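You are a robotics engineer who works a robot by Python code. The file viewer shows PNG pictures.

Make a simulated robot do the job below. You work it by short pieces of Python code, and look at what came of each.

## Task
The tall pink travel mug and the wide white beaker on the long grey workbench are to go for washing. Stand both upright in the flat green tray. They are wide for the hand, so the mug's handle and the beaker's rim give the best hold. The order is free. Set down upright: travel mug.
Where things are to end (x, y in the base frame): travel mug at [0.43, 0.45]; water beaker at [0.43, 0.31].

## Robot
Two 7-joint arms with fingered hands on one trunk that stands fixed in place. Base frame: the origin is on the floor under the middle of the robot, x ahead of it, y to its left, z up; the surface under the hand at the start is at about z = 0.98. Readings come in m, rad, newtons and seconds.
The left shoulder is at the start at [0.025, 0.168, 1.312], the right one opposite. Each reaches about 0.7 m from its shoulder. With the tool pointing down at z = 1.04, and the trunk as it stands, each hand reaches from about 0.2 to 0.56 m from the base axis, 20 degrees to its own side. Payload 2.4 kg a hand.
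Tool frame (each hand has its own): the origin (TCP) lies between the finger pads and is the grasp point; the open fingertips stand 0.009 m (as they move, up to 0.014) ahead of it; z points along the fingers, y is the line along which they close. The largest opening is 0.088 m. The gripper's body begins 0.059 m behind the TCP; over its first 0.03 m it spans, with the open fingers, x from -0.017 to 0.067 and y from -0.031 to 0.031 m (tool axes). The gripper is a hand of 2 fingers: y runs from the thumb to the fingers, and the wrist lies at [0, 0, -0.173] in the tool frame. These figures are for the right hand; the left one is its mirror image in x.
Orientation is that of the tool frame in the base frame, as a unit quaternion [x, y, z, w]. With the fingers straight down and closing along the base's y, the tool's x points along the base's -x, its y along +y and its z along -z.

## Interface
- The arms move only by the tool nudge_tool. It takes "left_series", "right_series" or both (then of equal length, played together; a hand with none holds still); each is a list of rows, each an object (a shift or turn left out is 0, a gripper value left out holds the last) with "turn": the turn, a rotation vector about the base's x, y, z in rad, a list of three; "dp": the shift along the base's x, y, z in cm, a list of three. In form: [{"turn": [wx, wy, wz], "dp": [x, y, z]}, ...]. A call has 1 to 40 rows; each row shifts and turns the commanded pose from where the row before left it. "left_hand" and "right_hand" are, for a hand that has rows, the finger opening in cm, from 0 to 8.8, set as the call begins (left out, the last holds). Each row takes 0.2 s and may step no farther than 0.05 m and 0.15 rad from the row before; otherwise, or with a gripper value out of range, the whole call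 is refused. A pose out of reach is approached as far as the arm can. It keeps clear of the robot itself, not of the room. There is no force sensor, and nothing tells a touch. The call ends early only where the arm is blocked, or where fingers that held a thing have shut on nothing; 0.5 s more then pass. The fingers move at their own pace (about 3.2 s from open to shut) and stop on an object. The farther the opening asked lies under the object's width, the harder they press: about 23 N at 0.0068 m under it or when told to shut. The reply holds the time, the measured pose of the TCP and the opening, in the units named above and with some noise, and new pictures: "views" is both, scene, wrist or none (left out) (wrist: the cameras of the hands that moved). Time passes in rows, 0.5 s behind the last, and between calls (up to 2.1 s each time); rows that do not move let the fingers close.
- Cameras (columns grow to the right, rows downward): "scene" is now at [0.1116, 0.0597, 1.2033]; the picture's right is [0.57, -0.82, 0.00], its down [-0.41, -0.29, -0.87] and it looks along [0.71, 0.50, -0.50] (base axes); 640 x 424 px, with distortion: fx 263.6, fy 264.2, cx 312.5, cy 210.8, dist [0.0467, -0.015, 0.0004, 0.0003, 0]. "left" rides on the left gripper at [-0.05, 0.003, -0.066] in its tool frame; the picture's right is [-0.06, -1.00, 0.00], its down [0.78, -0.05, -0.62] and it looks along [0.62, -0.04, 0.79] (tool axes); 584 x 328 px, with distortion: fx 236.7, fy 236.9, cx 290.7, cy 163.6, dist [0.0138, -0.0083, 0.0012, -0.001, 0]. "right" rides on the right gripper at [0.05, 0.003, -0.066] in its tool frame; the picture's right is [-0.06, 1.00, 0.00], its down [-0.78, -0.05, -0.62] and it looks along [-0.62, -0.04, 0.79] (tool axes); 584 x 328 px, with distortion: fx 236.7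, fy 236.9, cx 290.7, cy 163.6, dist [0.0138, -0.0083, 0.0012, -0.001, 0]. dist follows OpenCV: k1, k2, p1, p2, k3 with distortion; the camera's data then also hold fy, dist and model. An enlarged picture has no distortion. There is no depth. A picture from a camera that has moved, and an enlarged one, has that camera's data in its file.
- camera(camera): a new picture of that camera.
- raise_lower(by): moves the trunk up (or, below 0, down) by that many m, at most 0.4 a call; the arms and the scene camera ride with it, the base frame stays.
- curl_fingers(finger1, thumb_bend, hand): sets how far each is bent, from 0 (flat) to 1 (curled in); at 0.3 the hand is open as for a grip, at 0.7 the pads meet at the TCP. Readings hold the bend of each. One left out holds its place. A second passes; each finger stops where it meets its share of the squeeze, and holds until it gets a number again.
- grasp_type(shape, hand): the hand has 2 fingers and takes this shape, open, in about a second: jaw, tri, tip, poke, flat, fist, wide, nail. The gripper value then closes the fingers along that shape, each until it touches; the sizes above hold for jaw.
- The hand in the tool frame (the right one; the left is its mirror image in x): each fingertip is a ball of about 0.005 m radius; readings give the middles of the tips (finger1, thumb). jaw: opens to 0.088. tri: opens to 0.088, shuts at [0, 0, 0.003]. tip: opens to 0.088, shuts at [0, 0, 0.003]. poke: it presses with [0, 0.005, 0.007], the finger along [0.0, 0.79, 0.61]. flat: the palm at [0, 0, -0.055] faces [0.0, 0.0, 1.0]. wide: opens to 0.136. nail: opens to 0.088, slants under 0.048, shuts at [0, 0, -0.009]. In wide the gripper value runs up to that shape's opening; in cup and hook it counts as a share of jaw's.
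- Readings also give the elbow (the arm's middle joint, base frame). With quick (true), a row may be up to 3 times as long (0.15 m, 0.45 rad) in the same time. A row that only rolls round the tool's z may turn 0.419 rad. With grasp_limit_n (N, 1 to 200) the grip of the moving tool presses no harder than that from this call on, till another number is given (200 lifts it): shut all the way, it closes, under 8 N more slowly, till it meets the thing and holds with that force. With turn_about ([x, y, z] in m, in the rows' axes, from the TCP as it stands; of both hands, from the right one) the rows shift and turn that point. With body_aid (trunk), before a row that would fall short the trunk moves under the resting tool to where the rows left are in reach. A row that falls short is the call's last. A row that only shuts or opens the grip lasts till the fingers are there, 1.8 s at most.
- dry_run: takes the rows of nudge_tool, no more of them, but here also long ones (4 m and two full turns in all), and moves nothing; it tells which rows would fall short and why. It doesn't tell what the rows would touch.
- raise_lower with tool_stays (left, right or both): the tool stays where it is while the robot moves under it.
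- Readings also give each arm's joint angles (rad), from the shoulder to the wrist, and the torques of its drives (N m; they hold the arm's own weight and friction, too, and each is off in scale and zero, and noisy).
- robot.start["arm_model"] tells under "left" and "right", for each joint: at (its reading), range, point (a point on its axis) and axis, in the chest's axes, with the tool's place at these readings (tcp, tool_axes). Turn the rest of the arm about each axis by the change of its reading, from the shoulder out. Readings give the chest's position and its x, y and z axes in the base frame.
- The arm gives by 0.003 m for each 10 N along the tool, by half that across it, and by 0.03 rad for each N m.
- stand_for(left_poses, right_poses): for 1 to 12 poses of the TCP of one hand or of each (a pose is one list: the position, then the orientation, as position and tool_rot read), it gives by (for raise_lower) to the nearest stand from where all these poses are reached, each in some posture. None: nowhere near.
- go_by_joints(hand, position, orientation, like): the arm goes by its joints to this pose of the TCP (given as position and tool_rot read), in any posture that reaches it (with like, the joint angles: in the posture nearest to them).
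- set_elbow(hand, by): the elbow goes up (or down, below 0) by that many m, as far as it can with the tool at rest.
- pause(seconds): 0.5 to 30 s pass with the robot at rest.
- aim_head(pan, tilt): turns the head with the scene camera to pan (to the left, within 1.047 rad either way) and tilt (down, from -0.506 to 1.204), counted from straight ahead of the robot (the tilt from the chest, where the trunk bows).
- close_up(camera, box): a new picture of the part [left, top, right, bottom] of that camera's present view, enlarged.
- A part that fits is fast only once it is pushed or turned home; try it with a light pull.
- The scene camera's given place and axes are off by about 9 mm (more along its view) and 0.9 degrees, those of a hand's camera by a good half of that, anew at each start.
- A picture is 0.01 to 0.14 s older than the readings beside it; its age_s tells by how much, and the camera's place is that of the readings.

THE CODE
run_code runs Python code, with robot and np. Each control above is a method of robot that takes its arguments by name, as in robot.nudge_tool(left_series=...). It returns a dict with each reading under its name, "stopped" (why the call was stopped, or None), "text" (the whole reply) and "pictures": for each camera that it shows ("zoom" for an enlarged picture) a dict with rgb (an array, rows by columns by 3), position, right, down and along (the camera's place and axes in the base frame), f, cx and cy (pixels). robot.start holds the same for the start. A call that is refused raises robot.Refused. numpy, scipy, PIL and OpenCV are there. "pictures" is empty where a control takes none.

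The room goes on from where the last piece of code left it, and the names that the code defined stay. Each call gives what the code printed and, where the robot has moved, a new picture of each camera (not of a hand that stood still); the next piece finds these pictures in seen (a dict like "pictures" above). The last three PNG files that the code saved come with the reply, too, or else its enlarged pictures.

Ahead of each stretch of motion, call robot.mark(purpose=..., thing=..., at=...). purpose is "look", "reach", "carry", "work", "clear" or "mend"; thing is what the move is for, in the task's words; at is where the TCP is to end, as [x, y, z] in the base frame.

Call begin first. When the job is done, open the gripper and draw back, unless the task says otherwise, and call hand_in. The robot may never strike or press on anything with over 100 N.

Request:
begin()

```text
The code runs in /workdir/runs/start0.
time: 0.0
left_position: [0.2908, 0.4207, 1.2105]
left_tool_rot: [0.0, 1.0, -0.001, 0.0]
left_gripper_width: 0.0879
left_shape: jaw
left_bend: [0.3, 0.3]
left_fingertips: [[0.0003, 0.049, 0.0032], [0.0002, -0.0498, 0.0023]]
left_joint angles: [-0.051, 1.497, 0.37, 1.784, -1.581, 1.878, -1.377]
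left_joint torques: [2.78, 8.29, 2.82, 1.41, 0.06, 0.07, -0.06]
left_elbow: [0.052, 0.436, 1.3017]
right_position: [0.3567, 0.0273, 1.2321]
right_tool_rot: [0.001, 1.0, 0.0, 0.0]
right_gripper_width: 0.088
right_shape: jaw
right_bend: [0.3, 0.3]
right_fingertips: [[0.0002, 0.0493, 0.0036], [0.0, -0.049, 0.003]]
right_joint angles: [1.482, 0.197, -1.127, 1.66, 1.492, -1.998, -0.148]
right_joint torques: [9.13, -0.11, 3.61, 0.1, -0.01, 0.01, -0.02]
right_elbow: [0.2932, -0.1961, 1.2947]
trunk travel left (down, up): [-0.541, 0.309]
chest position: [0.0063, 0.0023, 1.321]
chest axes: [[0.9998, 0.0, -0.021], [0.0, 1.0, -0.0012], [0.021, 0.0012, 0.9998]]
head pan, tilt: [0.611, 0.52]
at 0 s; pictures: scene, right, left
```

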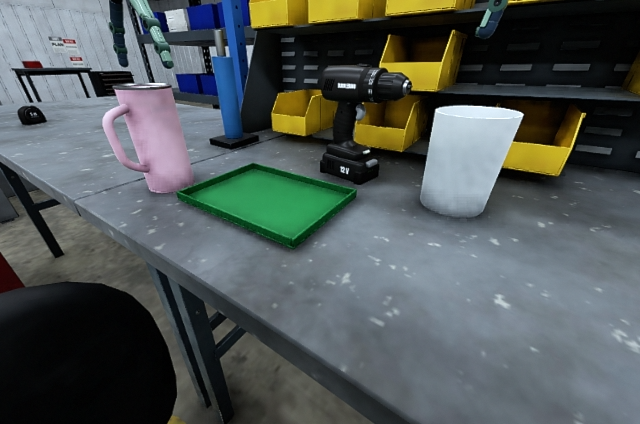

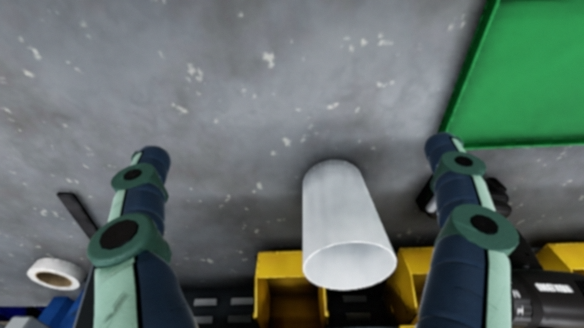

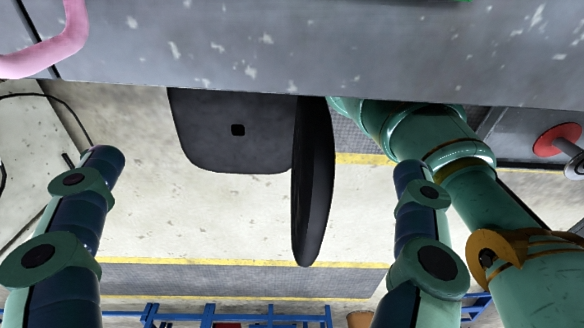

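```python
import json
from PIL import Image
S=robot.start
print(S.keys())
for k,p in S['pictures'].items():
    print(k,{a:(b if a!='rgb' else b.shape) for a,b in p.items()})
print(json.dumps(S['arm_model'],default=lambda o: np.asarray(o).tolist()))
z1=robot.close_up(camera='scene',box=[80,65,230,205])
z2=robot.close_up(camera='scene',box=[400,90,550,230])
z3=robot.close_up(camera='scene',box=[165,140,375,260])
for i,z in enumerate([z1,z2,z3]):
    p=z['pictures']['zoom']; print({a:(b if a!='rgb' else b.shape) for a,b in p.items()})
    Image.fromarray(p['rgb']).save(f'z{i+1}.png')
```

```text
dict_keys(['stopped', 'text', 'time', 'left_position', 'left_tool_rot', 'left_gripper_width', 'left_shape', 'left_bend', 'left_fingertips', 'left_joint angles', 'left_joint torques', 'left_elbow', 'right_position', 'right_tool_rot', 'right_gripper_width', 'right_shape', 'right_bend', 'right_fingertips', 'right_joint angles', 'right_joint torques', 'right_elbow', 'trunk travel left (down, up)', 'chest position', 'chest axes', 'head pan, tilt', 'pictures', 'arm_model'])
scene {'position': array([0.1116, 0.0597, 1.2033]), 'right': array([ 5.732e-01, -8.194e-01,  7.000e-04]), 'down': array([-0.4077, -0.2859, -0.8672]), 'along': array([ 0.7108,  0.4968, -0.498 ]), 'f': 263.6, 'cx': 312.5, 'cy': 210.8, 'fy': 264.2, 'dist': array([ 0.0467, -0.015 ,  0.0004,  0.0003,  0.    ]), 'model': 'radial', 'age_s': 0.1, 'rgb': (424, 640, 3)}
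right {'position': array([0.3057, 0.0303, 1.2964]), 'right': array([ 0.0598,  0.9982, -0.0011]), 'down': array([ 0.7845, -0.0462,  0.6184]), 'along': array([ 0.6172, -0.0379, -0.786 ]), 'f': 236.7, 'cx': 290.7, 'cy': 163.6, 'fy': 236.9, 'dist': array([ 0.0138, -0.0083,  0.0012, -0.001 ,  0.    ]), 'model': 'radial', 'age_s': 0.113, 'rgb': (328, 584, 3)}
left {'position': array([0.3397, 0.4217, 1.2763]), 'right': array([ 0.0612, -0.9981,  0.0019]), 'down': array([-0.7836, -0.0469,  0.6195]), 'along': array([-0.6182, -0.0394, -0.785 ]), 'f': 236.7, 'cx': 290.7, 'cy': 163.6, 'fy': 236.9, 'dist': array([ 0.0138, -0.0083,  0.0012, -0.001 ,  0.    ]), 'model': 'radial', 'age_s': 0.107, 'rgb': (328, 584, 3)}
{"left": {"at": [-0.05079, 1.49714, 0.37088, 1.78285, -1.58109, 1.8785, -1.37672], "range": [[-1.15192, 2.96706], [-0.40143, 2.56563], [-2.56563, 2.56563], [0.03491, 2.51327], [-2.86234, 2.86234], [-2.00713, 2.00713], [-3.00197, 3.00197]], "point": [[0.0196, 0.1022, -0.0088], [0.0196, 0.1663, -0.0087], [0.0193, 0.2472, -0.0146], [0.0446, 0.4367, -0.0196], [0.1242, 0.4489, 0.006], [0.2818, 0.4176, 0.0607], [0.283, 0.4177, 0.0057]], "axis": [[0.0, -1.0, -0.0012], [0.9987, 0.0001, -0.0503], [0.0037, -0.9974, 0.0722], [0.3151, -0.0674, -0.9466], [-0.9286, 0.1843, -0.3222], [0.1929, 0.9812, 0.0052], [-0.0211, -0.0012, 0.9998]], "slides": [false, false, false, false, false, false, false], "tcp": [0.2854, 0.4178, -0.1124], "tool_axes": [[-0.9998, 0.0001, -0.0211], [0.0001, 1.0, 0.0012], [0.0211, 0.0012, -0.9998]]}, "right": {"at": [1.48126, 0.1967, -1.12818, 1.66033, 1.49295, -1.99788, -0.1487], "range": [[-1.15192, 2.96706], [-0.40143, 2.56563], [-2.56563, 2.56563], [0.03491, 2.51327], [-2.86234, 2.86234], [-2.00713, 2.00713], [-3.00197, 3.00197]], "point": [[0.0196, -0.1053, -0.009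], [0.0196, -0.1694, -0.0091], [0.0988, -0.1852, -0.0162], [0.2896, -0.1978, -0.0215], [0.3269, -0.1292, 0.0106], [0.3482, 0.0235, 0.0815], [0.3494, 0.0236, 0.0265]], "axis": [[0.0, -1.0, -0.0012], [-0.089, 0.0012, -0.996], [0.9768, -0.1953, -0.0875], [-0.0029, -0.4212, 0.907], [0.1257, 0.8996, 0.4182], [0.9888, -0.1476, 0.0204], [0.0208, 0.0015, -0.9998]], "slides": [false, false, false, false, false, false, false], "tcp": [0.3518, 0.0238, -0.0915], "tool_axes": [[-0.9998, -0.0005, -0.0208], [-0.0006, 1.0, 0.0015], [0.0208, 0.0015, -0.9998]]}}
{'position': array([0.1116, 0.0597, 1.2033]), 'right': array([ 5.732e-01, -8.194e-01,  7.000e-04]), 'down': array([-0.4077, -0.2859, -0.8672]), 'along': array([ 0.7108,  0.4968, -0.498 ]), 'f': 809.0, 'cx': 792.5, 'cy': 439.7, 'age_s': 0.1, 'rgb': (422, 640, 3)}
{'position': array([0.1116, 0.0597, 1.2033]), 'right': array([ 5.732e-01, -8.194e-01,  7.000e-04]), 'down': array([-0.4077, -0.2859, -0.8672]), 'along': array([ 0.7108,  0.4968, -0.498 ]), 'f': 806.2, 'cx': -165.5, 'cy': 364.0, 'age_s': 0.1, 'rgb': (422, 640, 3)}
{'position': array([0.1116, 0.0597, 1.2033]), 'right': array([ 5.732e-01, -8.194e-01,  7.000e-04]), 'down': array([-0.4077, -0.2859, -0.8672]), 'along': array([ 0.7108,  0.4968, -0.498 ]), 'f': 811.2, 'cx': 448.1, 'cy': 244.0, 'age_s': 0.1, 'rgb': (422, 640, 3)}
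at 0 s; pictures: z1.png, z2.png, z3.png
```

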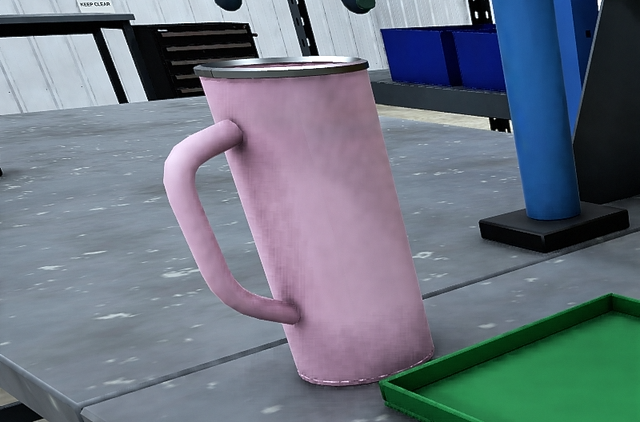

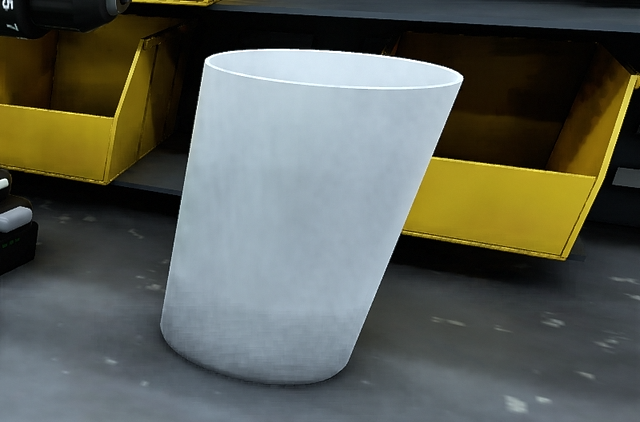

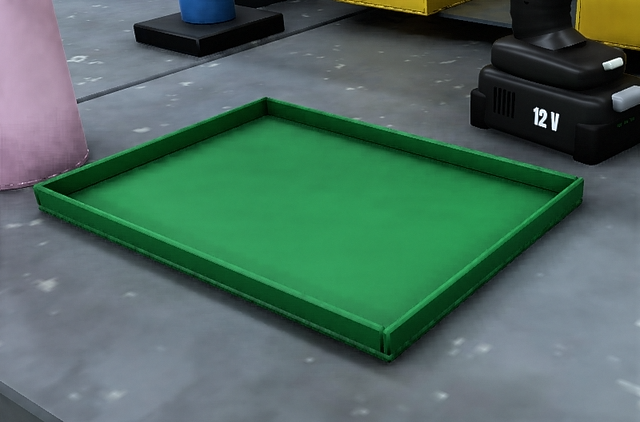

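```python
import cv2
from scipy.spatial.transform import Rotation as Rot
from scipy.optimize import least_squares
np.set_printoptions(precision=4,suppress=True,linewidth=150)
def Kof(p): return np.array([[p['f'],0,p['cx']],[0,p.get('fy',p['f']),p['cy']],[0,0,1.]])
def Dof(p): return np.array(p.get('dist',np.zeros(5)),float)
def Rof(p): return np.array([p['right'],p['down'],p['along']],float)
def ray(p,u,v):
    n=cv2.undistortPoints(np.array([[[u,v]]],float),Kof(p),Dof(p))[0,0]
    d=Rof(p).T@np.array([n[0],n[1],1]); return d/np.linalg.norm(d)
def onz(p,u,v,z):
    d=ray(p,u,v); o=np.array(p['position']); return o+d*(z-o[2])/d[2]
def proj(p,X):
    X=np.atleast_2d(np.array(X,float)); c=(X-np.array(p['position']))@Rof(p).T
    return cv2.projectPoints(c,np.zeros(3),np.zeros(3),Kof(p),Dof(p))[0][:,0,:]
def tri(obs):
    A=np.zeros((3,3));b=np.zeros(3)
    for p,u,v in obs:
        d=ray(p,u,v);M=np.eye(3)-np.outer(d,d);A+=M;b+=M@np.array(p['position'])
    X=np.linalg.solve(A,b)
    return X,[np.linalg.norm(np.cross(X-np.array(p['position']),ray(p,u,v))) for p,u,v in obs]
Z1,Z2,Z3=[z['pictures']['zoom'] for z in (z1,z2,z3)]
P0=S['pictures']
for n,uv in dict(near=(388,361),left=(40,210),right=(582,204),far=(267,115)).items():
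    print(n,onz(Z3,*uv,0.98))
for n,uv in dict(near=(386,329),left=(35,187),right=(583,179),far=(267,98)).items():
    print(n,onz(Z3,*uv,1.0))
print('beaker base',[onz(Z2,*uv,0.98) for uv in [(161,330),(200,366),(280,385),(346,366)]])
print('mug base',[onz(Z1,*uv,0.98) for uv in [(300,378),(340,386),(400,376),(435,355)]])
r1=robot.close_up(camera='right',box=[270,145,430,305])['pictures']['zoom']
r2=robot.close_up(camera='right',box=[400,0,584,170])['pictures']['zoom']
l1=robot.close_up(camera='left',box=[0,0,160,110])['pictures']['zoom']
for n,p in dict(r1=r1,r2=r2,l1=l1).items(): Image.fromarray(p['rgb']).save(n+'.png')
```

```text
near [0.33   0.2447 0.98  ]
left [0.324  0.5048 0.98  ]
right [0.5166 0.244  0.98  ]
far [0.5131 0.5092 0.98  ]
near [0.3271 0.2425 1.    ]
left [0.3196 0.4939 1.    ]
right [0.5097 0.2417 1.    ]
far [0.5016 0.4943 1.    ]
beaker base [array([0.5765, 0.1454, 0.98  ]), array([0.5448, 0.1154, 0.98  ]), array([0.5481, 0.0754, 0.98  ]), array([0.5913, 0.0491, 0.98  ])]
mug base [array([0.3146, 0.5853, 0.98  ]), array([0.323 , 0.5531, 0.98  ]), array([0.3529, 0.5358, 0.98  ]), array([0.3857, 0.5467, 0.98  ])]
at 0 s; pictures: r1.png, r2.png, l1.png
```

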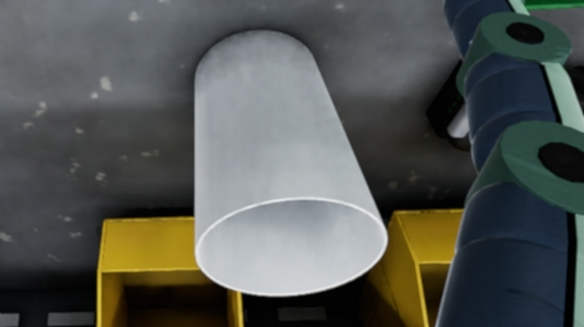

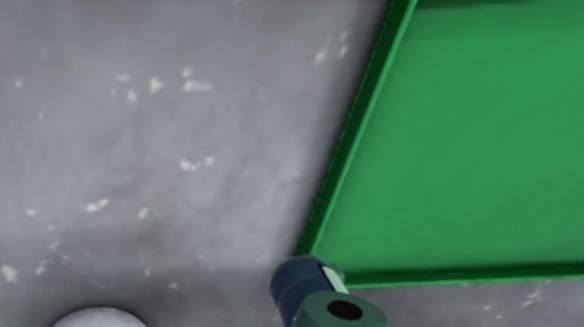

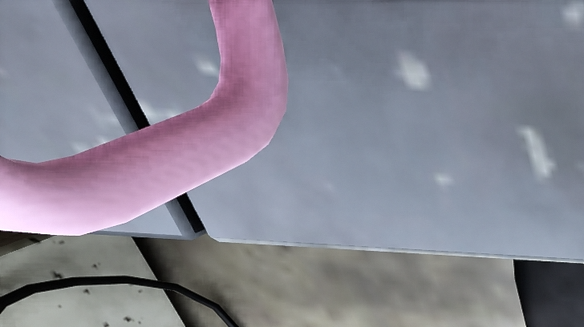

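```python
def top(p,z,x0=0.15,x1=0.75,y0=-0.15,y1=0.75,res=0.001):
    xs=np.arange(x1,x0,-res); ys=np.arange(y1,y0,-res)
    X,Y=np.meshgrid(xs,ys,indexing='ij')
    W=np.stack([X,Y,np.full_like(X,z)],-1).reshape(-1,3)
    c=(W-np.array(p['position']))@Rof(p).T
    x=c[:,0]/c[:,2];y=c[:,1]/c[:,2];k1,k2,p1,p2,k3=Dof(p);r2=x*x+y*y
    f=1+k1*r2+k2*r2**2
    xd=x*f+2*p1*x*y+p2*(r2+2*x*x);yd=y*f+p1*(r2+2*y*y)+2*p2*x*y
    u=xd*p['f']+p['cx'];v=yd*p.get('fy',p['f'])+p['cy']
    bad=(c[:,2]<=0)|(r2>3)
    u[bad]=-9;v[bad]=-9
    return cv2.remap(p['rgb'],u.reshape(X.shape).astype('f4'),v.reshape(X.shape).astype('f4'),cv2.INTER_LINEAR)
for k in P0: Image.fromarray(top(P0[k],0.98)).save(f'top_{k}.png')
```

```text
at 0 s; pictures: top_scene.png, top_right.png, top_left.png
```

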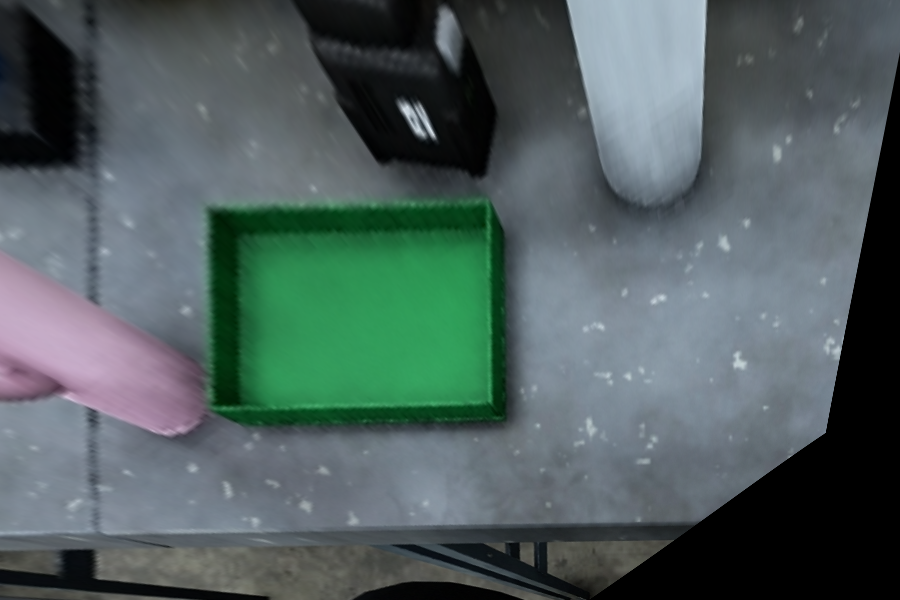

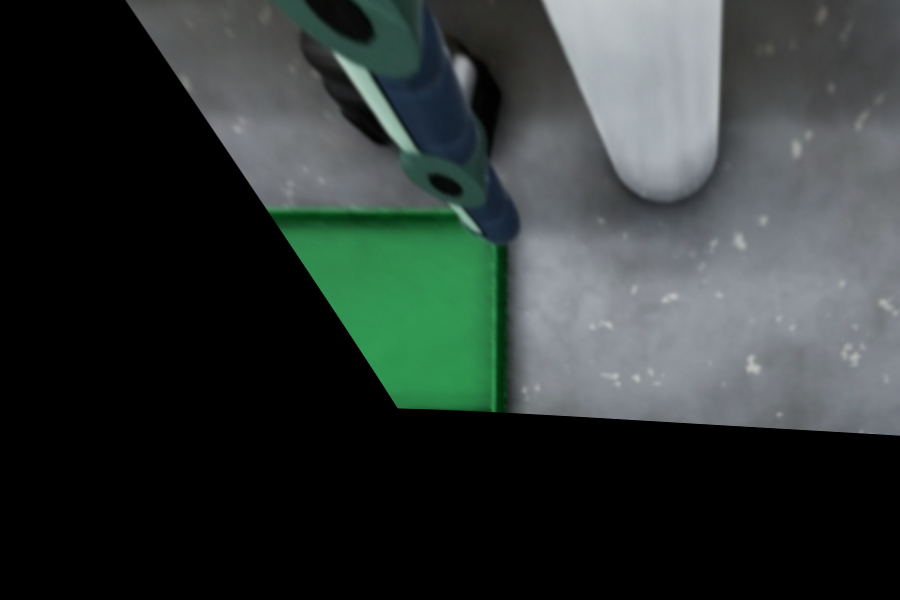

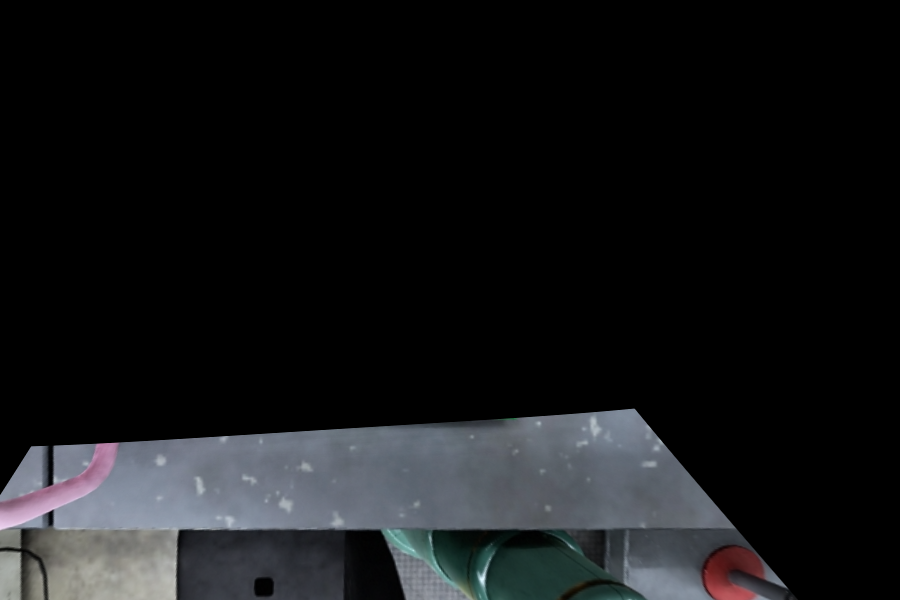

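```python
def zoom(cam,box,name=None):
    p=robot.close_up(camera=cam,box=[int(b) for b in box])['pictures']['zoom']
    if name: Image.fromarray(p['rgb']).save(name+'.png')
    return p
def tips(r,h):
    R=Rot.from_quat(r[h+'_tool_rot']).as_matrix()
    return np.array(r[h+'_position'])+np.array(r[h+'_fingertips'])@R.T
def draw(p,pts,name,col=(255,0,0),s=1,rad=2):
    im=np.ascontiguousarray(p['rgb'].copy())
    if s!=1: im=cv2.resize(im,None,fx=s,fy=s,interpolation=cv2.INTER_CUBIC)
    for u,v in proj(p,pts):
        if abs(u)<5000 and abs(v)<5000: cv2.circle(im,(int(round((u+.5)*s-.5)),int(round((v+.5)*s-.5))),rad,col,-1)
    Image.fromarray(im).save(name+'.png')
fl=zoom('scene',[90,0,210,80]); fr=zoom('scene',[430,0,550,80])
print(tips(S,'left'),tips(S,'right'))
print(proj(fl,tips(S,'left')),proj(fr,tips(S,'right')))
draw(fl,tips(S,'left'),'fl');draw(fr,tips(S,'right'),'fr')
print(proj(P0['left'],tips(S,'left')),proj(P0['right'],tips(S,'right')))
```

```text
[[0.2905 0.4697 1.2072]
 [0.2906 0.3709 1.2083]] [[ 0.3566  0.0766  1.2285]
 [ 0.3566 -0.0217  1.2291]]
[[163.4136 269.8095]
 [397.1309 260.0818]] [[ 450.3117   45.7527]
 [1830.5958  -60.2953]]
[[143.878  144.9981]
 [422.2741 160.1737]] [[431.6197 151.6914]
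 [156.1559 165.6679]]
at 0 s; pictures: fl.png, fr.png
```

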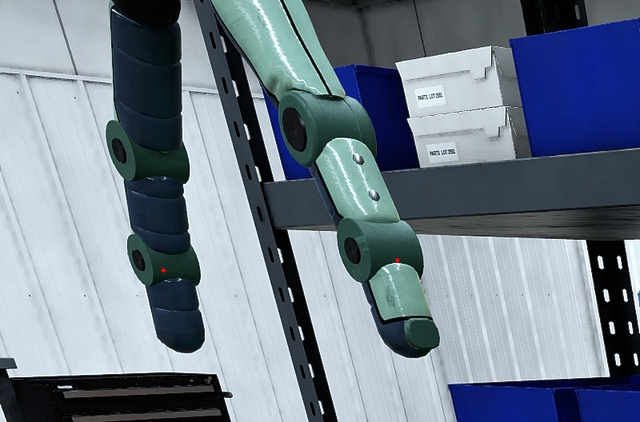

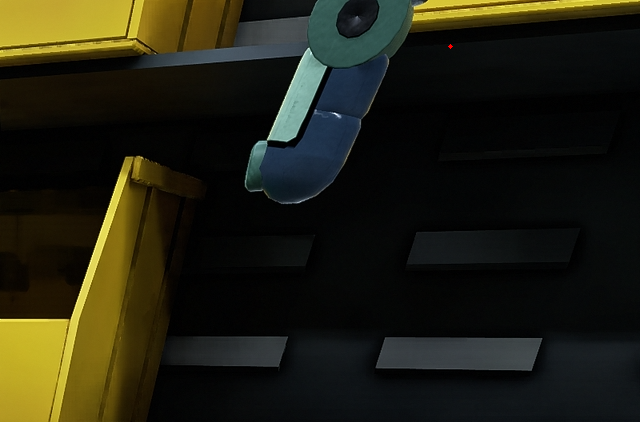

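```python
T={k:top(P0[k],0.98) for k in P0}
def cen(k,u,v,r=9):
    g=T[k].astype(float).mean(2)
    for _ in range(3):
        a,b=int(round(u)),int(round(v))
        w=g[b-r:b+r+1,a-r:a+r+1]; m=np.median(w); w=np.clip(w-m-0.3*(w.max()-m),0,None)
        yy,xx=np.mgrid[-r:r+1,-r:r+1]
        u=a+(w*xx).sum()/w.sum(); v=b+(w*yy).sum()/w.sum()
    X=np.array([0.75-v*0.001,0.75-u*0.001,0.98])
    return proj(P0[k],X)[0]
sl=[((192,468),(160,461)),((228,489),(199,486)),((323,470),(306,467)),((353,519),(337,518)),((590,427),(595,427)),((643,461),(650,464)),((305,506),(286,504)),((255,522),(229,521)),((425,503),(416,504))]
sr=[((594,327),(601,326)),((658,299),(670,297)),((724,243),(739,241)),((746,223),(762,220)),((777,153),(796,150)),((739,361),(752,365)),((603,376),(610,377)),((798,24),(821,15)),((592,229),(600,220)),((625,293),(634,289)),((841,125),(862,120))]
M=[]
for a,b in sl: M.append({'scene':cen('scene',*a),'left':cen('left',*b)})
for a,b in sr: M.append({'scene':cen('scene',*a),'right':cen('right',*b)})
def corr(p,d):
    # d: shift (cam axes) 3, rotvec (cam axes) 3
    q=dict(p);R=Rof(p)
    U,_,Vt=np.linalg.svd(R);R=U@Vt
    q['position']=np.array(p['position'])+R.T@d[:3]
    R2=Rot.from_rotvec(d[3:6]).as_matrix().T@R
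    q['right'],q['down'],q['along']=R2
    return q
tl,tr=tips(S,'left'),tips(S,'right')
def res(x):
    D={'scene':x[0:6],'left':x[6:12],'right':x[12:18]};h=x[18]
    C={k:corr(P0[k],D[k]) for k in D}
    r=[]
    for m in M:
        ks=list(m)
        r+=list((onz(C[ks[0]],*m[ks[0]],h)-onz(C[ks[1]],*m[ks[1]],h))[:2]/0.0012)
    r+=list((proj(corr(fl,D['scene']),tl)-np.array([[181,333],[408,337]])).ravel()/6)
    r+=list((proj(corr(fr,D['scene']),tr[:1])-np.array([[292,168]])).ravel()/12)
    r+=list(D['scene']/np.array([.006,.006,.014,.01,.01,.01]))
    for k in('left','right'): r+=list(D[k]/np.array([.003,.003,.006,.006,.006,.006]))
    r.append((h-0.98)/0.005)
    return np.array(r)
x0=np.zeros(19);x0[18]=.98
sol=least_squares(res,x0,x_scale=0.01,diff_step=None)
print(sol.x[:6],sol.x[6:12],sol.x[12:18],sol.x[18],sol.cost);print(sol.fun)
print(np.sqrt(np.diag(np.linalg.inv(sol.jac.T@sol.jac))))
DC={'scene':sol.x[0:6],'left':sol.x[6:12],'right':sol.x[12:18]};H=sol.x[18]
Z3c=corr(Z3,DC['scene'])
for n,uv in dict(near=(388,361),left=(40,210),right=(582,204),far=(267,115)).items():
    print(n,onz(Z3c,*uv,H))
for n,uv in dict(near=(386,329),left=(35,187),right=(583,179),far=(267,98)).items():
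    print(n,onz(Z3c,*uv,H+.019))
```

```text
[ 0.0019 -0.0022 -0.0188  0.0022  0.009   0.0142] [ 0.0028 -0.0025  0.0044  0.0019  0.0062  0.0034] [-0.0016  0.0026  0.004  -0.0001  0.0028  0.0016] 0.9793484407602068 9.877787437472566
[-0.4176 -0.5997  0.0282 -0.1348  0.0854  0.177   0.2812  0.0526 -0.0088  0.2635 -0.0561 -0.372  -0.1741  0.0968  0.3745  0.1279  0.0833  0.0319
 -0.2722  0.0814 -0.2932  0.6456  0.3918 -0.0633 -0.163  -0.1013 -0.2989  0.0409  0.0971 -0.6144 -0.6668 -0.5113 -0.4334  0.6149  2.102  -0.4672
 -0.2625  0.1822  0.1416 -0.0457  0.1159  0.7067  0.4471 -0.325   0.4473 -0.2582  0.3121 -0.3635 -1.3464  0.22    0.9032  1.4198  0.9186 -0.8435
  0.7337  0.3097  1.0295  0.5721 -0.5436  0.8714  0.6646 -0.0153  0.4615  0.2599 -0.1303]
[0.0018 0.0014 0.0015 0.0034 0.004  0.0025 0.0025 0.0018 0.0023 0.0053 0.0046 0.0037 0.0019 0.0021 0.0021 0.0052 0.0047 0.004  0.002 ]
near [0.3334 0.2434 0.9793]
left [0.3333 0.5228 0.9793]
right [0.5297 0.2393 0.9793]
far [0.5341 0.5234 0.9793]
near [0.3326 0.2429 0.9983]
left [0.3308 0.5159 0.9983]
right [0.5265 0.2386 0.9983]
far [0.526  0.5122 0.9983]
at 0 s; pictures: none, as the robot has not moved
```

```python
Z1c,Z2c=corr(Z1,DC['scene']),corr(Z2,DC['scene']);r1c=corr(r1,DC['right']);l1c=corr(l1,DC['left'])
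th=np.linspace(0,2*np.pi,361)
def circ(x,y,z,r): return np.stack([x+r*np.cos(th),y+r*np.sin(th),np.full_like(th,z)],1)
def dcurve(uv,pts):
    out=[]
    a=uv[:-1];d=uv[1:]-a
    for q in np.array(pts,float):
        t=np.clip(((q-a)*d).sum(1)/((d*d).sum(1)+1e-12),0,1)
        e=q-(a+t[:,None]*d);n=np.linalg.norm(e,axis=1);i=n.argmin()
        out.append(n[i]*np.sign(d[i,0]*e[i,1]-d[i,1]*e[i,0]))
    return np.array(out)
def hull(uv):
    from scipy.spatial import ConvexHull
    h=uv[ConvexHull(uv).vertices];return np.vstack([h,h[:1]])
def fitcone(data,x0):
    def f(x):
        cx,cy,rb,rt,zt=x;r=[]
        for p,rim,base,side in data:
            a=proj(p,circ(cx,cy,zt,rt));b=proj(p,circ(cx,cy,H,rb))
            if rim: r+=list(dcurve(a,rim))
            if base: r+=list(dcurve(b,base))
            if side: r+=list(dcurve(hull(np.vstack([a,b])),side))
        return np.array(r)
    s=least_squares(f,x0,x_scale=0.01);print(s.x,s.fun);return s.x
B=fitcone([(Z2c,[(205,62),(463,78),(300,84),(390,88),(240,76),(270,49),(350,52),(420,61)],[(163,338),(200,366),(280,385),(335,375)],[(183,195),(405,225)]),
           (r1c,[(195,254),(387,238),(300,198),(280,296),(230,213),(350,278),(220,285),(360,207)],[(255,30),(210,48),(300,42)],[(195,160),(350,145)])],[0.6,0.09,0.045,0.055,1.13])
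draw(Z2c,np.vstack([circ(B[0],B[1],B[4],B[3]),circ(B[0],B[1],H,B[2])])[::6],'a',rad=1)
draw(r1c,np.vstack([circ(B[0],B[1],B[4],B[3]),circ(B[0],B[1],H,B[2])])[::6],'b',rad=1)
G=fitcone([(Z1c,[(195,67),(368,62),(280,57),(280,69)],[(303,381),(340,386),(375,382),(433,358)],[(215,120),(250,228),(285,335),(375,100),(402,215),(425,310)])],[0.35,0.59,0.04,0.047,1.17])
draw(Z1c,np.vstack([circ(G[0],G[1],G[4],G[3]),circ(G[0],G[1],H,G[2])])[::6],'c',rad=1)
```

```text
[0.6051 0.085  0.0521 0.0584 1.1396] [ 0.3369 -0.5165 -0.1581 -1.0957  0.9383 -0.2165 -0.0774  0.0871 -0.0158  0.8045  1.193  -0.5814  0.9664 -1.6812 -0.3737  0.5055 -0.8834  0.6897
  0.2688 -1.4815  0.3     0.1873 -0.7053 -0.7562 -0.4096  0.584  -0.9303]
[0.3694 0.5997 0.0445 0.0446 1.1722] [ 0.4224  3.0487  1.1183 -0.6913  1.7021 -0.5887 -0.7944  0.4663  2.0053  0.2298 -1.2226  0.2857  1.2689  1.4052]
at 0 s; pictures: a.png, b.png, c.png
```

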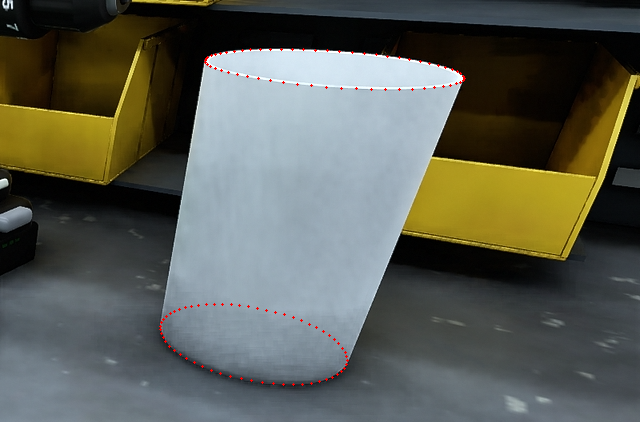

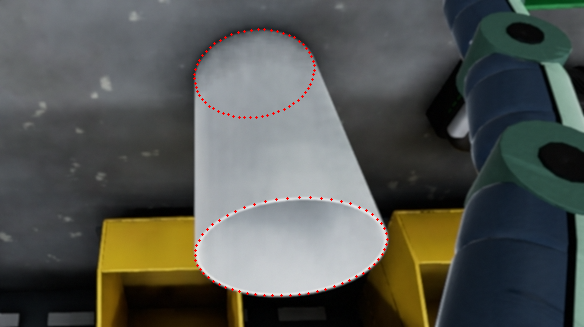

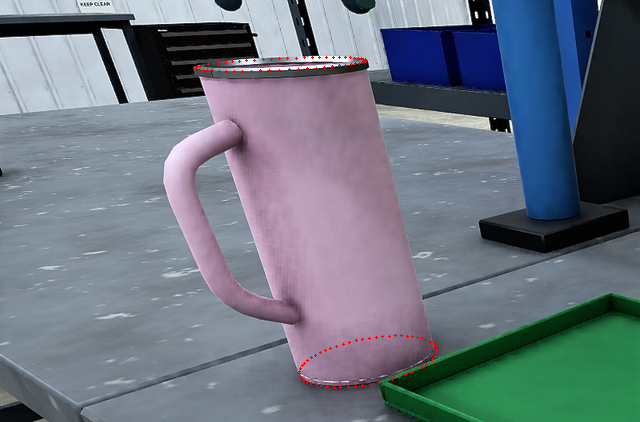

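```python
def oncyl(p,u,v,c,r):
    d=ray(p,u,v);o=np.array(p['position']);e=o[:2]-c[:2]
    a=d[:2]@d[:2];b=2*e@d[:2];cc=e@e-r*r
    t=(-b-np.sqrt(b*b-4*a*cc))/(2*a);return o+t*d
for uv in [(231,133),(288,312)]:
    X=oncyl(Z1c,*uv,G,0.044);print(X,np.degrees(np.arctan2(X[1]-G[1],X[0]-G[0])))
def onplane(p,u,v,P,n):
    d=ray(p,u,v);o=np.array(p['position']);return o+d*((P-o)@n)/(d@n)
import matplotlib
```

```text
[0.3258 0.5934 1.1391] -171.80080003215906
[0.3255 0.5962 1.0298] -175.5137417695331
Traceback (most recent call last):
  File "code7", line 10, in <module>
    import matplotlib
ModuleNotFoundError: No module named 'matplotlib'
at 0 s; pictures: none, as the robot has not moved
```

```python
hs=[(231,133),(205,143),(182,163),(181,195),(198,236),(215,275),(235,297),(260,308),(288,312)]
hl=[(242,0),(252,80),(240,125),(170,158),(100,186),(50,198),(0,195)]
for az in [170,175,180,185,190]:
    a=np.radians(az);e=np.array([np.cos(a),np.sin(a),0]);n=np.array([-e[1],e[0],0]);c=np.array([G[0],G[1],0])
    print(az)
    for p,h in((Z1c,hs),(l1c,hl)):
        print('  ',[(round((onplane(p,*uv,c,n)-c)@e,3).item(),round(onplane(p,*uv,c,n)[2],3).item()) for uv in h])
m1=zoom('scene',[95,75,185,135],'m1');m2=zoom('scene',[310,40,430,190],'m2');m3=zoom('scene',[380,0,640,190],'m3')
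```

```text
170
   [(0.039, 1.137), (0.053, 1.134), (0.068, 1.124), (0.074, 1.107), (0.073, 1.083), (0.072, 1.059), (0.066, 1.043), (0.055, 1.033), (0.04, 1.026)]
   [(0.058, 1.01), (0.079, 1.015), (0.091, 1.026), (0.094, 1.055), (0.095, 1.079), (0.094, 1.092), (0.09, 1.103)]
175
   [(0.04, 1.138), (0.054, 1.134), (0.069, 1.125), (0.075, 1.109), (0.074, 1.085), (0.073, 1.061), (0.067, 1.045), (0.056, 1.035), (0.041, 1.027)]
   [(0.057, 1.017), (0.077, 1.024), (0.087, 1.036), (0.09, 1.064), (0.091, 1.087), (0.09, 1.1), (0.087, 1.11)]
180
   [(0.041, 1.138), (0.056, 1.135), (0.071, 1.126), (0.077, 1.11), (0.076, 1.086), (0.075, 1.062), (0.069, 1.047), (0.058, 1.036), (0.042, 1.029)]
   [(0.056, 1.024), (0.075, 1.033), (0.085, 1.045), (0.087, 1.073), (0.088, 1.095), (0.088, 1.107), (0.084, 1.116)]
185
   [(0.043, 1.139), (0.058, 1.136), (0.074, 1.127), (0.08, 1.111), (0.079, 1.088), (0.078, 1.064), (0.072, 1.049), (0.06, 1.038), (0.044, 1.03)]
   [(0.055, 1.031), (0.074, 1.042), (0.083, 1.054), (0.085, 1.081), (0.086, 1.102), (0.086, 1.114), (0.083, 1.123)]
190
   [(0.045, 1.139), (0.061, 1.136), (0.077, 1.128), (0.084, 1.113), (0.083, 1.09), (0.081, 1.066), (0.075, 1.051), (0.063, 1.04), (0.046, 1.031)]
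   [(0.055, 1.037), (0.073, 1.05), (0.082, 1.063), (0.084, 1.089), (0.085, 1.109), (0.084, 1.121), (0.081, 1.128)]
at 0 s; pictures: m1.png, m2.png, m3.png
```

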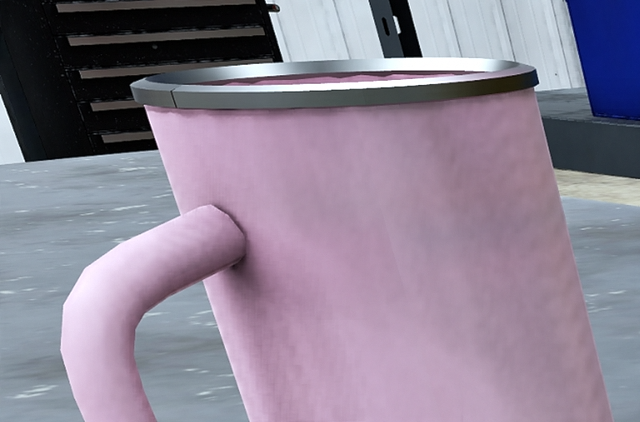

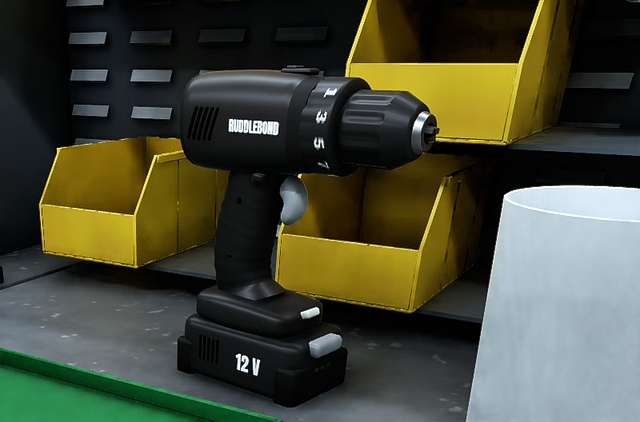

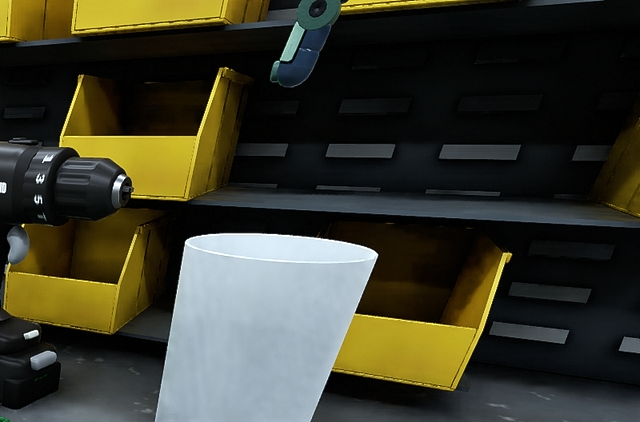

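```python
AM=S['arm_model']
def fk(h,q,r=None):
    r=r or S;m=AM[h];Rc=np.array(r['chest axes']).T;pc=np.array(r['chest position'])
    R=np.eye(3);t=np.zeros(3);pts=[]
    for i in range(7):
        p=np.array(m['point'][i]);a=np.array(m['axis'][i]);a=a/np.linalg.norm(a)
        pts.append(R@p+t)
        Ri=Rot.from_rotvec(a*(q[i]-m['at'][i])).as_matrix()
        t=t+R@(p-Ri@p);R=R@Ri
    return pc+Rc@(R@np.array(m['tcp'])+t),Rc@R@np.array(m['tool_axes']).T,np.array(pts)@Rc.T+pc
for h in('left','right'):
    a=fk(h,S[h+'_joint angles']);print(a[0],S[h+'_position']);print(a[2])
C0={k:corr(P0[k],DC[k]) for k in P0}
# chair back top, drill chuck, shelf
for z in (0.85,0.9,0.95,1.0):
    print(z,onz(C0['scene'],80,283,z),onz(C0['left'],315,150,z),onz(C0['left'],305,265,z))
print('drill ring',tri([(C0['scene'],370,83),(C0['right'],522,300)]))
print('drill base',[onz(corr(m2,DC['scene']),*uv,H) for uv in[(178,370),(290,406),(346,380)]])
print('chuck tip',[onplane(corr(m2,DC['scene']),438,130,np.array([x,0,0]),np.array([1,0,0])) for x in (0.6,0.62,0.64)])
print('bin bottom',onz(corr(m3,DC['scene']),457,390,H+.02))
def toolR(az,pitch,roll=0,hand='left'):
    a,f=np.radians([az,pitch]);n=np.array([np.cos(a),np.sin(a),0]);up=np.array([0,0,1.])
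    z=n*np.cos(f)-up*np.sin(f);x=-(up*np.cos(f)+n*np.sin(f))
    R=np.stack([x,np.cross(z,x),z],1)
    return R@Rot.from_rotvec([0,0,np.radians(roll)]).as_matrix()
def longrows(p0,R0,poses):
    rows=[]
    for p,R in poses:
        rows.append({'dp':((np.array(p)-p0)*100).tolist(),'turn':Rot.from_matrix(R@R0.T).as_rotvec().tolist()});p0=np.array(p);R0=R
    return rows
def cur(r,h): return np.array(r[h+'_position']),Rot.from_quat(r[h+'_tool_rot']).as_matrix()
pL,RL=cur(S,'left');pR,RR=cur(S,'right')
for pitch in (20,35,50):
    Rg=toolR(97,pitch);g=np.array([0.287,0.59,1.105]);Rp=toolR(62,pitch)
    a=np.radians(152);pp=np.array([.43+.082*np.cos(a),.45+.082*np.sin(a),1.108])
    d=robot.dry_run(left_series=longrows(pL,RL,[(g-Rg[:,2]*.06,Rg),(g,Rg),(g+[0,0,.05],Rg),(pp+[0,0,.05],Rp),(pp,Rp),(pp-Rp[:,2]*.06,Rp)]))
    print(pitch,d['text'])
```

```text
[0.2892 0.4197 1.2018] [0.2908, 0.4207, 1.2105]
[[0.0257 0.1045 1.3117]
 [0.0257 0.1686 1.3117]
 [0.0253 0.2495 1.3057]
 [0.0505 0.439  1.2999]
 [0.1306 0.4511 1.3237]
 [0.2894 0.4197 1.375 ]
 [0.2894 0.4197 1.3199]]
[0.3565 0.0259 1.2226] [0.3567, 0.0273, 1.2321]
[[ 0.0257 -0.103   1.3117]
 [ 0.0257 -0.1671  1.3117]
 [ 0.1047 -0.1829  1.303 ]
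 [ 0.2954 -0.1956  1.2939]
 [ 0.3334 -0.127   1.3252]
 [ 0.3562  0.0256  1.3957]
 [ 0.3564  0.0257  1.3407]]
0.85 [0.1635 0.6202 0.85  ] [0.0492 0.3442 0.85  ] [-0.4254  0.3186  0.85  ]
0.9 [0.1548 0.5419 0.9   ] [0.0836 0.3531 0.9   ] [-0.3347  0.3305  0.9   ]
0.95 [0.1461 0.4637 0.95  ] [0.118  0.3619 0.95  ] [-0.2439  0.3424  0.95  ]
1.0 [0.1375 0.3854 1.    ] [0.1524 0.3708 1.    ] [-0.1532  0.3543  1.    ]
drill ring (array([0.6126, 0.2707, 1.1766]), [np.float64(0.003664774332905044), np.float64(0.0036647743329049757)])
drill base [array([0.6069, 0.3728, 0.9793]), array([0.5909, 0.2619, 0.9793]), array([0.663 , 0.2462, 0.9793])]
chuck tip [array([0.6   , 0.1875, 1.1719]), array([0.62  , 0.193 , 1.1702]), array([0.64  , 0.1985, 1.1685])]
bin bottom [ 0.8089 -0.0771  0.9993]
20 every row is in reach
left fingertips at the last pose, as now bent (base frame): [[0.287, 0.463, 1.128], [0.374, 0.417, 1.128]]
35 every row is in reach
left fingertips at the last pose, as now bent (base frame): [[0.29, 0.469, 1.141], [0.377, 0.423, 1.141]]
50 every row is in reach
left fingertips at the last pose, as now bent (base frame): [[0.295, 0.478, 1.152], [0.382, 0.431, 1.152]]
at 0 s; pictures: scene
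```

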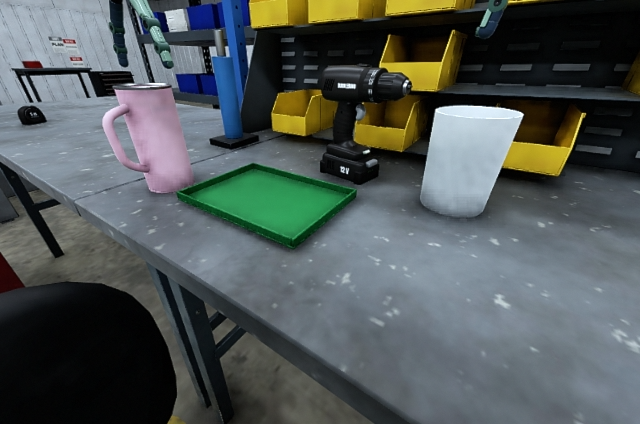

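```python
la=zoom('left',[30,120,190,210]);lb=zoom('left',[335,135,495,225]);ra=zoom('right',[365,110,525,200]);rb=zoom('right',[70,120,230,210])
Image.fromarray(np.hstack([la['rgb'],lb['rgb']])).save('lt.png')
Image.fromarray(np.hstack([ra['rgb'],rb['rgb']])).save('rt.png')
print(la['position'],P0['left']['position'],ra['position'],P0['right']['position'],la['f'])
```

```text
[0.3397 0.4217 1.2763] [0.3397 0.4217 1.2763] [0.3057 0.0303 1.2964] [0.3057 0.0303 1.2964] 863.2
at 0 s; pictures: lt.png, rt.png
```

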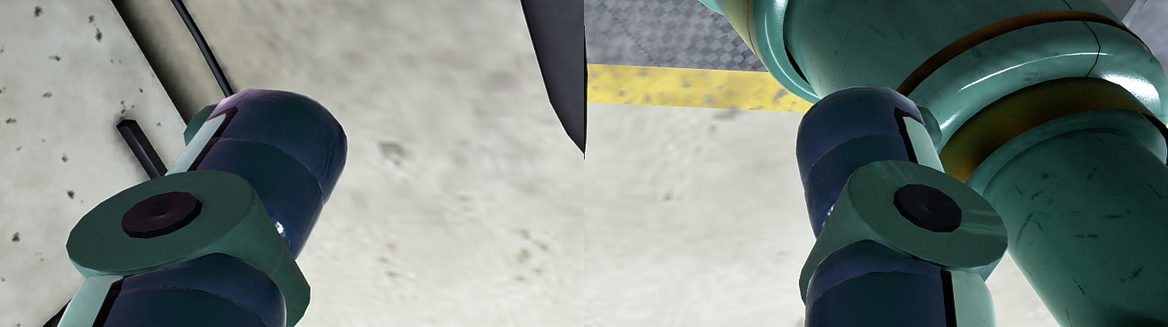

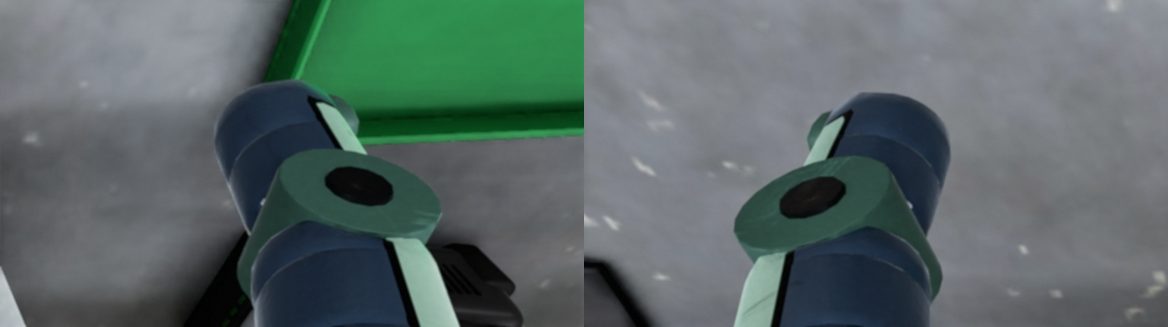

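```python
def toolcam(p,h):
    # the same picture with its camera in the tool frame
    q=dict(p);R0=cur(S,h)[1]
    q['position']=np.array([-0.05 if h=='left' else 0.05,0.003,-0.066])
    for k in('right','down','along'): q[k]=R0.T@P0[h][k]
    return q
print(Rof(toolcam(la,'left')),Rof(toolcam(ra,'right')))
f1=np.array([0,0.0493,0.003]);f2=np.array([0,-0.0497,0.003])
def res(x):
    D={'scene':x[0:6],'left':x[6:12],'right':x[12:18]};h=x[18]
    C={k:corr(P0[k],D[k]) for k in D}
    C['left']['position']=C['left']['position']+x[19:22];C['right']['position']=C['right']['position']+x[22:25]
    r=[]
    for m in M:
        ks=list(m)
        r+=list((onz(C[ks[0]],*m[ks[0]],h)-onz(C[ks[1]],*m[ks[1]],h))[:2]/0.0007)
    r+=list((proj(corr(fl,D['scene']),tl+x[19:22])-np.array([[180,330],[406,334]])).ravel()/6)
    r+=list((proj(corr(fr,D['scene']),tr[:1]+x[22:25])-np.array([[296,160]])).ravel()/12)
    for p,hh,f,uv in((la,'left',f1,(272,150)),(lb,'left',f2,(281,149)),(ra,'right',f1,(283,139)),(rb,'right',f2,(299,151))):
        r+=list((proj(corr(toolcam(p,hh),D[hh]),f)[0]-uv)/6)
    r+=list(D['scene']/np.array([.007,.007,.014,.01,.01,.01]))
    for k in('left','right'): r+=list(D[k]/np.array([.005,.005,.008,.007,.007,.007]))
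    r.append((h-0.98)/0.004);r+=list(x[19:25]/0.001)
    return np.array(r)
x0=np.zeros(25);x0[18]=.98
sol=least_squares(res,x0,x_scale=0.01)
print(sol.x[:6],sol.x[6:12],sol.x[12:18],sol.x[18:],sol.cost);print(sol.fun)
print(np.sqrt(np.diag(np.linalg.inv(sol.jac.T@sol.jac))))
DC={'scene':sol.x[0:6],'left':sol.x[6:12],'right':sol.x[12:18]};H=sol.x[18]
Z1c,Z2c,Z3c=[corr(z,DC['scene']) for z in(Z1,Z2,Z3)];r1c=corr(r1,DC['right']);l1c=corr(l1,DC['left'])
for n,uv in dict(near=(388,361),left=(40,210),right=(582,204)).items(): print(n,onz(Z3c,*uv,H))
B=fitcone([(Z2c,[(205,62),(463,78),(300,84),(390,88),(240,76),(270,49),(350,52),(420,61)],[(163,338),(200,366),(280,385),(335,375)],[(183,195),(405,225)]),
           (r1c,[(195,254),(387,238),(300,198),(280,296),(230,213),(350,278),(220,285),(360,207)],[(255,30),(210,48),(300,42)],[(195,160),(350,145)])],[0.6,0.09,0.045,0.055,1.13])
G=fitcone([(Z1c,[(197,67),(366,62),(280,57),(280,69)],[(303,381),(340,386),(375,382),(433,358)],[(215,120),(250,228),(285,335),(375,100),(402,215),(425,310)])],[0.35,0.59,0.04,0.047,1.17])
for uv in [(231,133),(288,312)]:
    X=oncyl(Z1c,*uv,G,0.044);print(X,np.degrees(np.arctan2(X[1]-G[1],X[0]-G[0])))
for az in [180,185,190]:
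    a=np.radians(az);e=np.array([np.cos(a),np.sin(a),0]);n=np.array([-e[1],e[0],0]);c=np.array([G[0],G[1],0])
    print(az)
    for p,h in((Z1c,hs),(l1c,hl)):
        print('  ',[(round((onplane(p,*uv,c,n)-c)@e,3).item(),round(onplane(p,*uv,c,n)[2],3).item()) for uv in h])
```

```text
[[-0.0612 -0.9981  0.0001]
 [ 0.7836 -0.0481 -0.6194]
 [ 0.6182 -0.0378  0.7851]] [[-0.0578  0.9983  0.0011]
 [-0.7846 -0.0446 -0.6184]
 [-0.6173 -0.0367  0.786 ]]
[ 0.0022 -0.002  -0.0167  0.0017  0.0097  0.0117] [ 0.008  -0.0056  0.0082 -0.0108  0.0117  0.0032] [-0.0021 -0.0004  0.0041 -0.0023  0.0051 -0.    ] [ 0.9821 -0.0002 -0.0002 -0.0003  0.0002  0.0002  0.0001] 19.481833814200318
[-0.7292 -0.3393 -0.1243  0.0756  0.0581  0.3279  0.2982  0.1811  0.0802 -0.2696 -0.2111 -0.4378 -0.4946  0.2192  0.4087  0.2699 -0.0293  0.1876
 -0.6822  0.1403 -0.6391  1.2774  0.648   0.068  -0.2269 -0.0406 -0.379   0.0002  0.2645 -0.4938 -1.1955 -0.6444 -0.6197  0.5989  2.9832 -1.1645
 -0.6975  0.3278  0.6892 -0.2958 -0.9263 -0.0674 -0.3105 -1.0999  0.7315 -0.4706  0.2305 -0.0285  0.129  -0.9115 -0.1247 -0.1251  0.259  -0.1918
  0.3168 -0.2905 -1.1955  0.1723  0.9741  1.1704  1.5912 -1.1249  1.0213 -1.5417  1.6682  0.4597 -0.4173 -0.0843  0.5136 -0.324   0.723  -0.0038
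  0.5325 -0.1624 -0.1506 -0.3002  0.1802  0.2182  0.0885]
[0.0013 0.0013 0.0015 0.0024 0.003  0.002  0.0005 0.0005 0.0005 0.0043 0.0033 0.0026 0.0006 0.0006 0.0006 0.0049 0.0043 0.0028 0.0015 0.0009 0.001
 0.0009 0.0009 0.001  0.0009]
near [0.331  0.2403 0.9821]
left [0.3301 0.5135 0.9821]
right [0.5242 0.2365 0.9821]
[0.5998 0.0852 0.0516 0.0577 1.1399] [ 0.6664 -1.2037 -0.0636 -1.2702  1.1849 -0.2431  0.0578  0.3099 -0.1896  0.9931  1.3605 -0.5344  1.1877 -1.2891  0.0947  0.3404 -0.7708  1.0996
  0.5384 -1.2029  0.7408  0.0828 -0.4753 -0.4648 -0.4969  0.3023 -0.681 ]
[0.3652 0.589  0.0438 0.0432 1.1709] [-0.1962  1.9039  1.0665 -0.7673  1.3314 -0.5629 -0.7332  0.5959  1.0861  0.0377 -0.6937 -0.3609  0.8824  1.234 ]
[0.3219 0.5814 1.1387] -169.9355109755361
[0.3216 0.5835 1.032 ] -172.8229499123479
180
   [(0.04, 1.138), (0.055, 1.134), (0.07, 1.126), (0.076, 1.11), (0.075, 1.087), (0.074, 1.063), (0.067, 1.048), (0.056, 1.037), (0.041, 1.03)]
   [(0.054, 1.024), (0.073, 1.034), (0.082, 1.045), (0.084, 1.073), (0.085, 1.094), (0.084, 1.106), (0.081, 1.115)]
185
   [(0.042, 1.138), (0.057, 1.135), (0.072, 1.127), (0.078, 1.111), (0.077, 1.088), (0.076, 1.065), (0.07, 1.05), (0.058, 1.039), (0.043, 1.031)]
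   [(0.054, 1.031), (0.071, 1.042), (0.08, 1.054), (0.082, 1.081), (0.083, 1.101), (0.082, 1.113), (0.079, 1.121)]
190
   [(0.044, 1.139), (0.06, 1.136), (0.075, 1.128), (0.082, 1.112), (0.081, 1.09), (0.08, 1.067), (0.073, 1.052), (0.061, 1.041), (0.045, 1.033)]
   [(0.054, 1.037), (0.071, 1.05), (0.079, 1.063), (0.081, 1.088), (0.082, 1.108), (0.081, 1.119), (0.078, 1.127)]
at 0 s; pictures: none, as the robot has not moved
```

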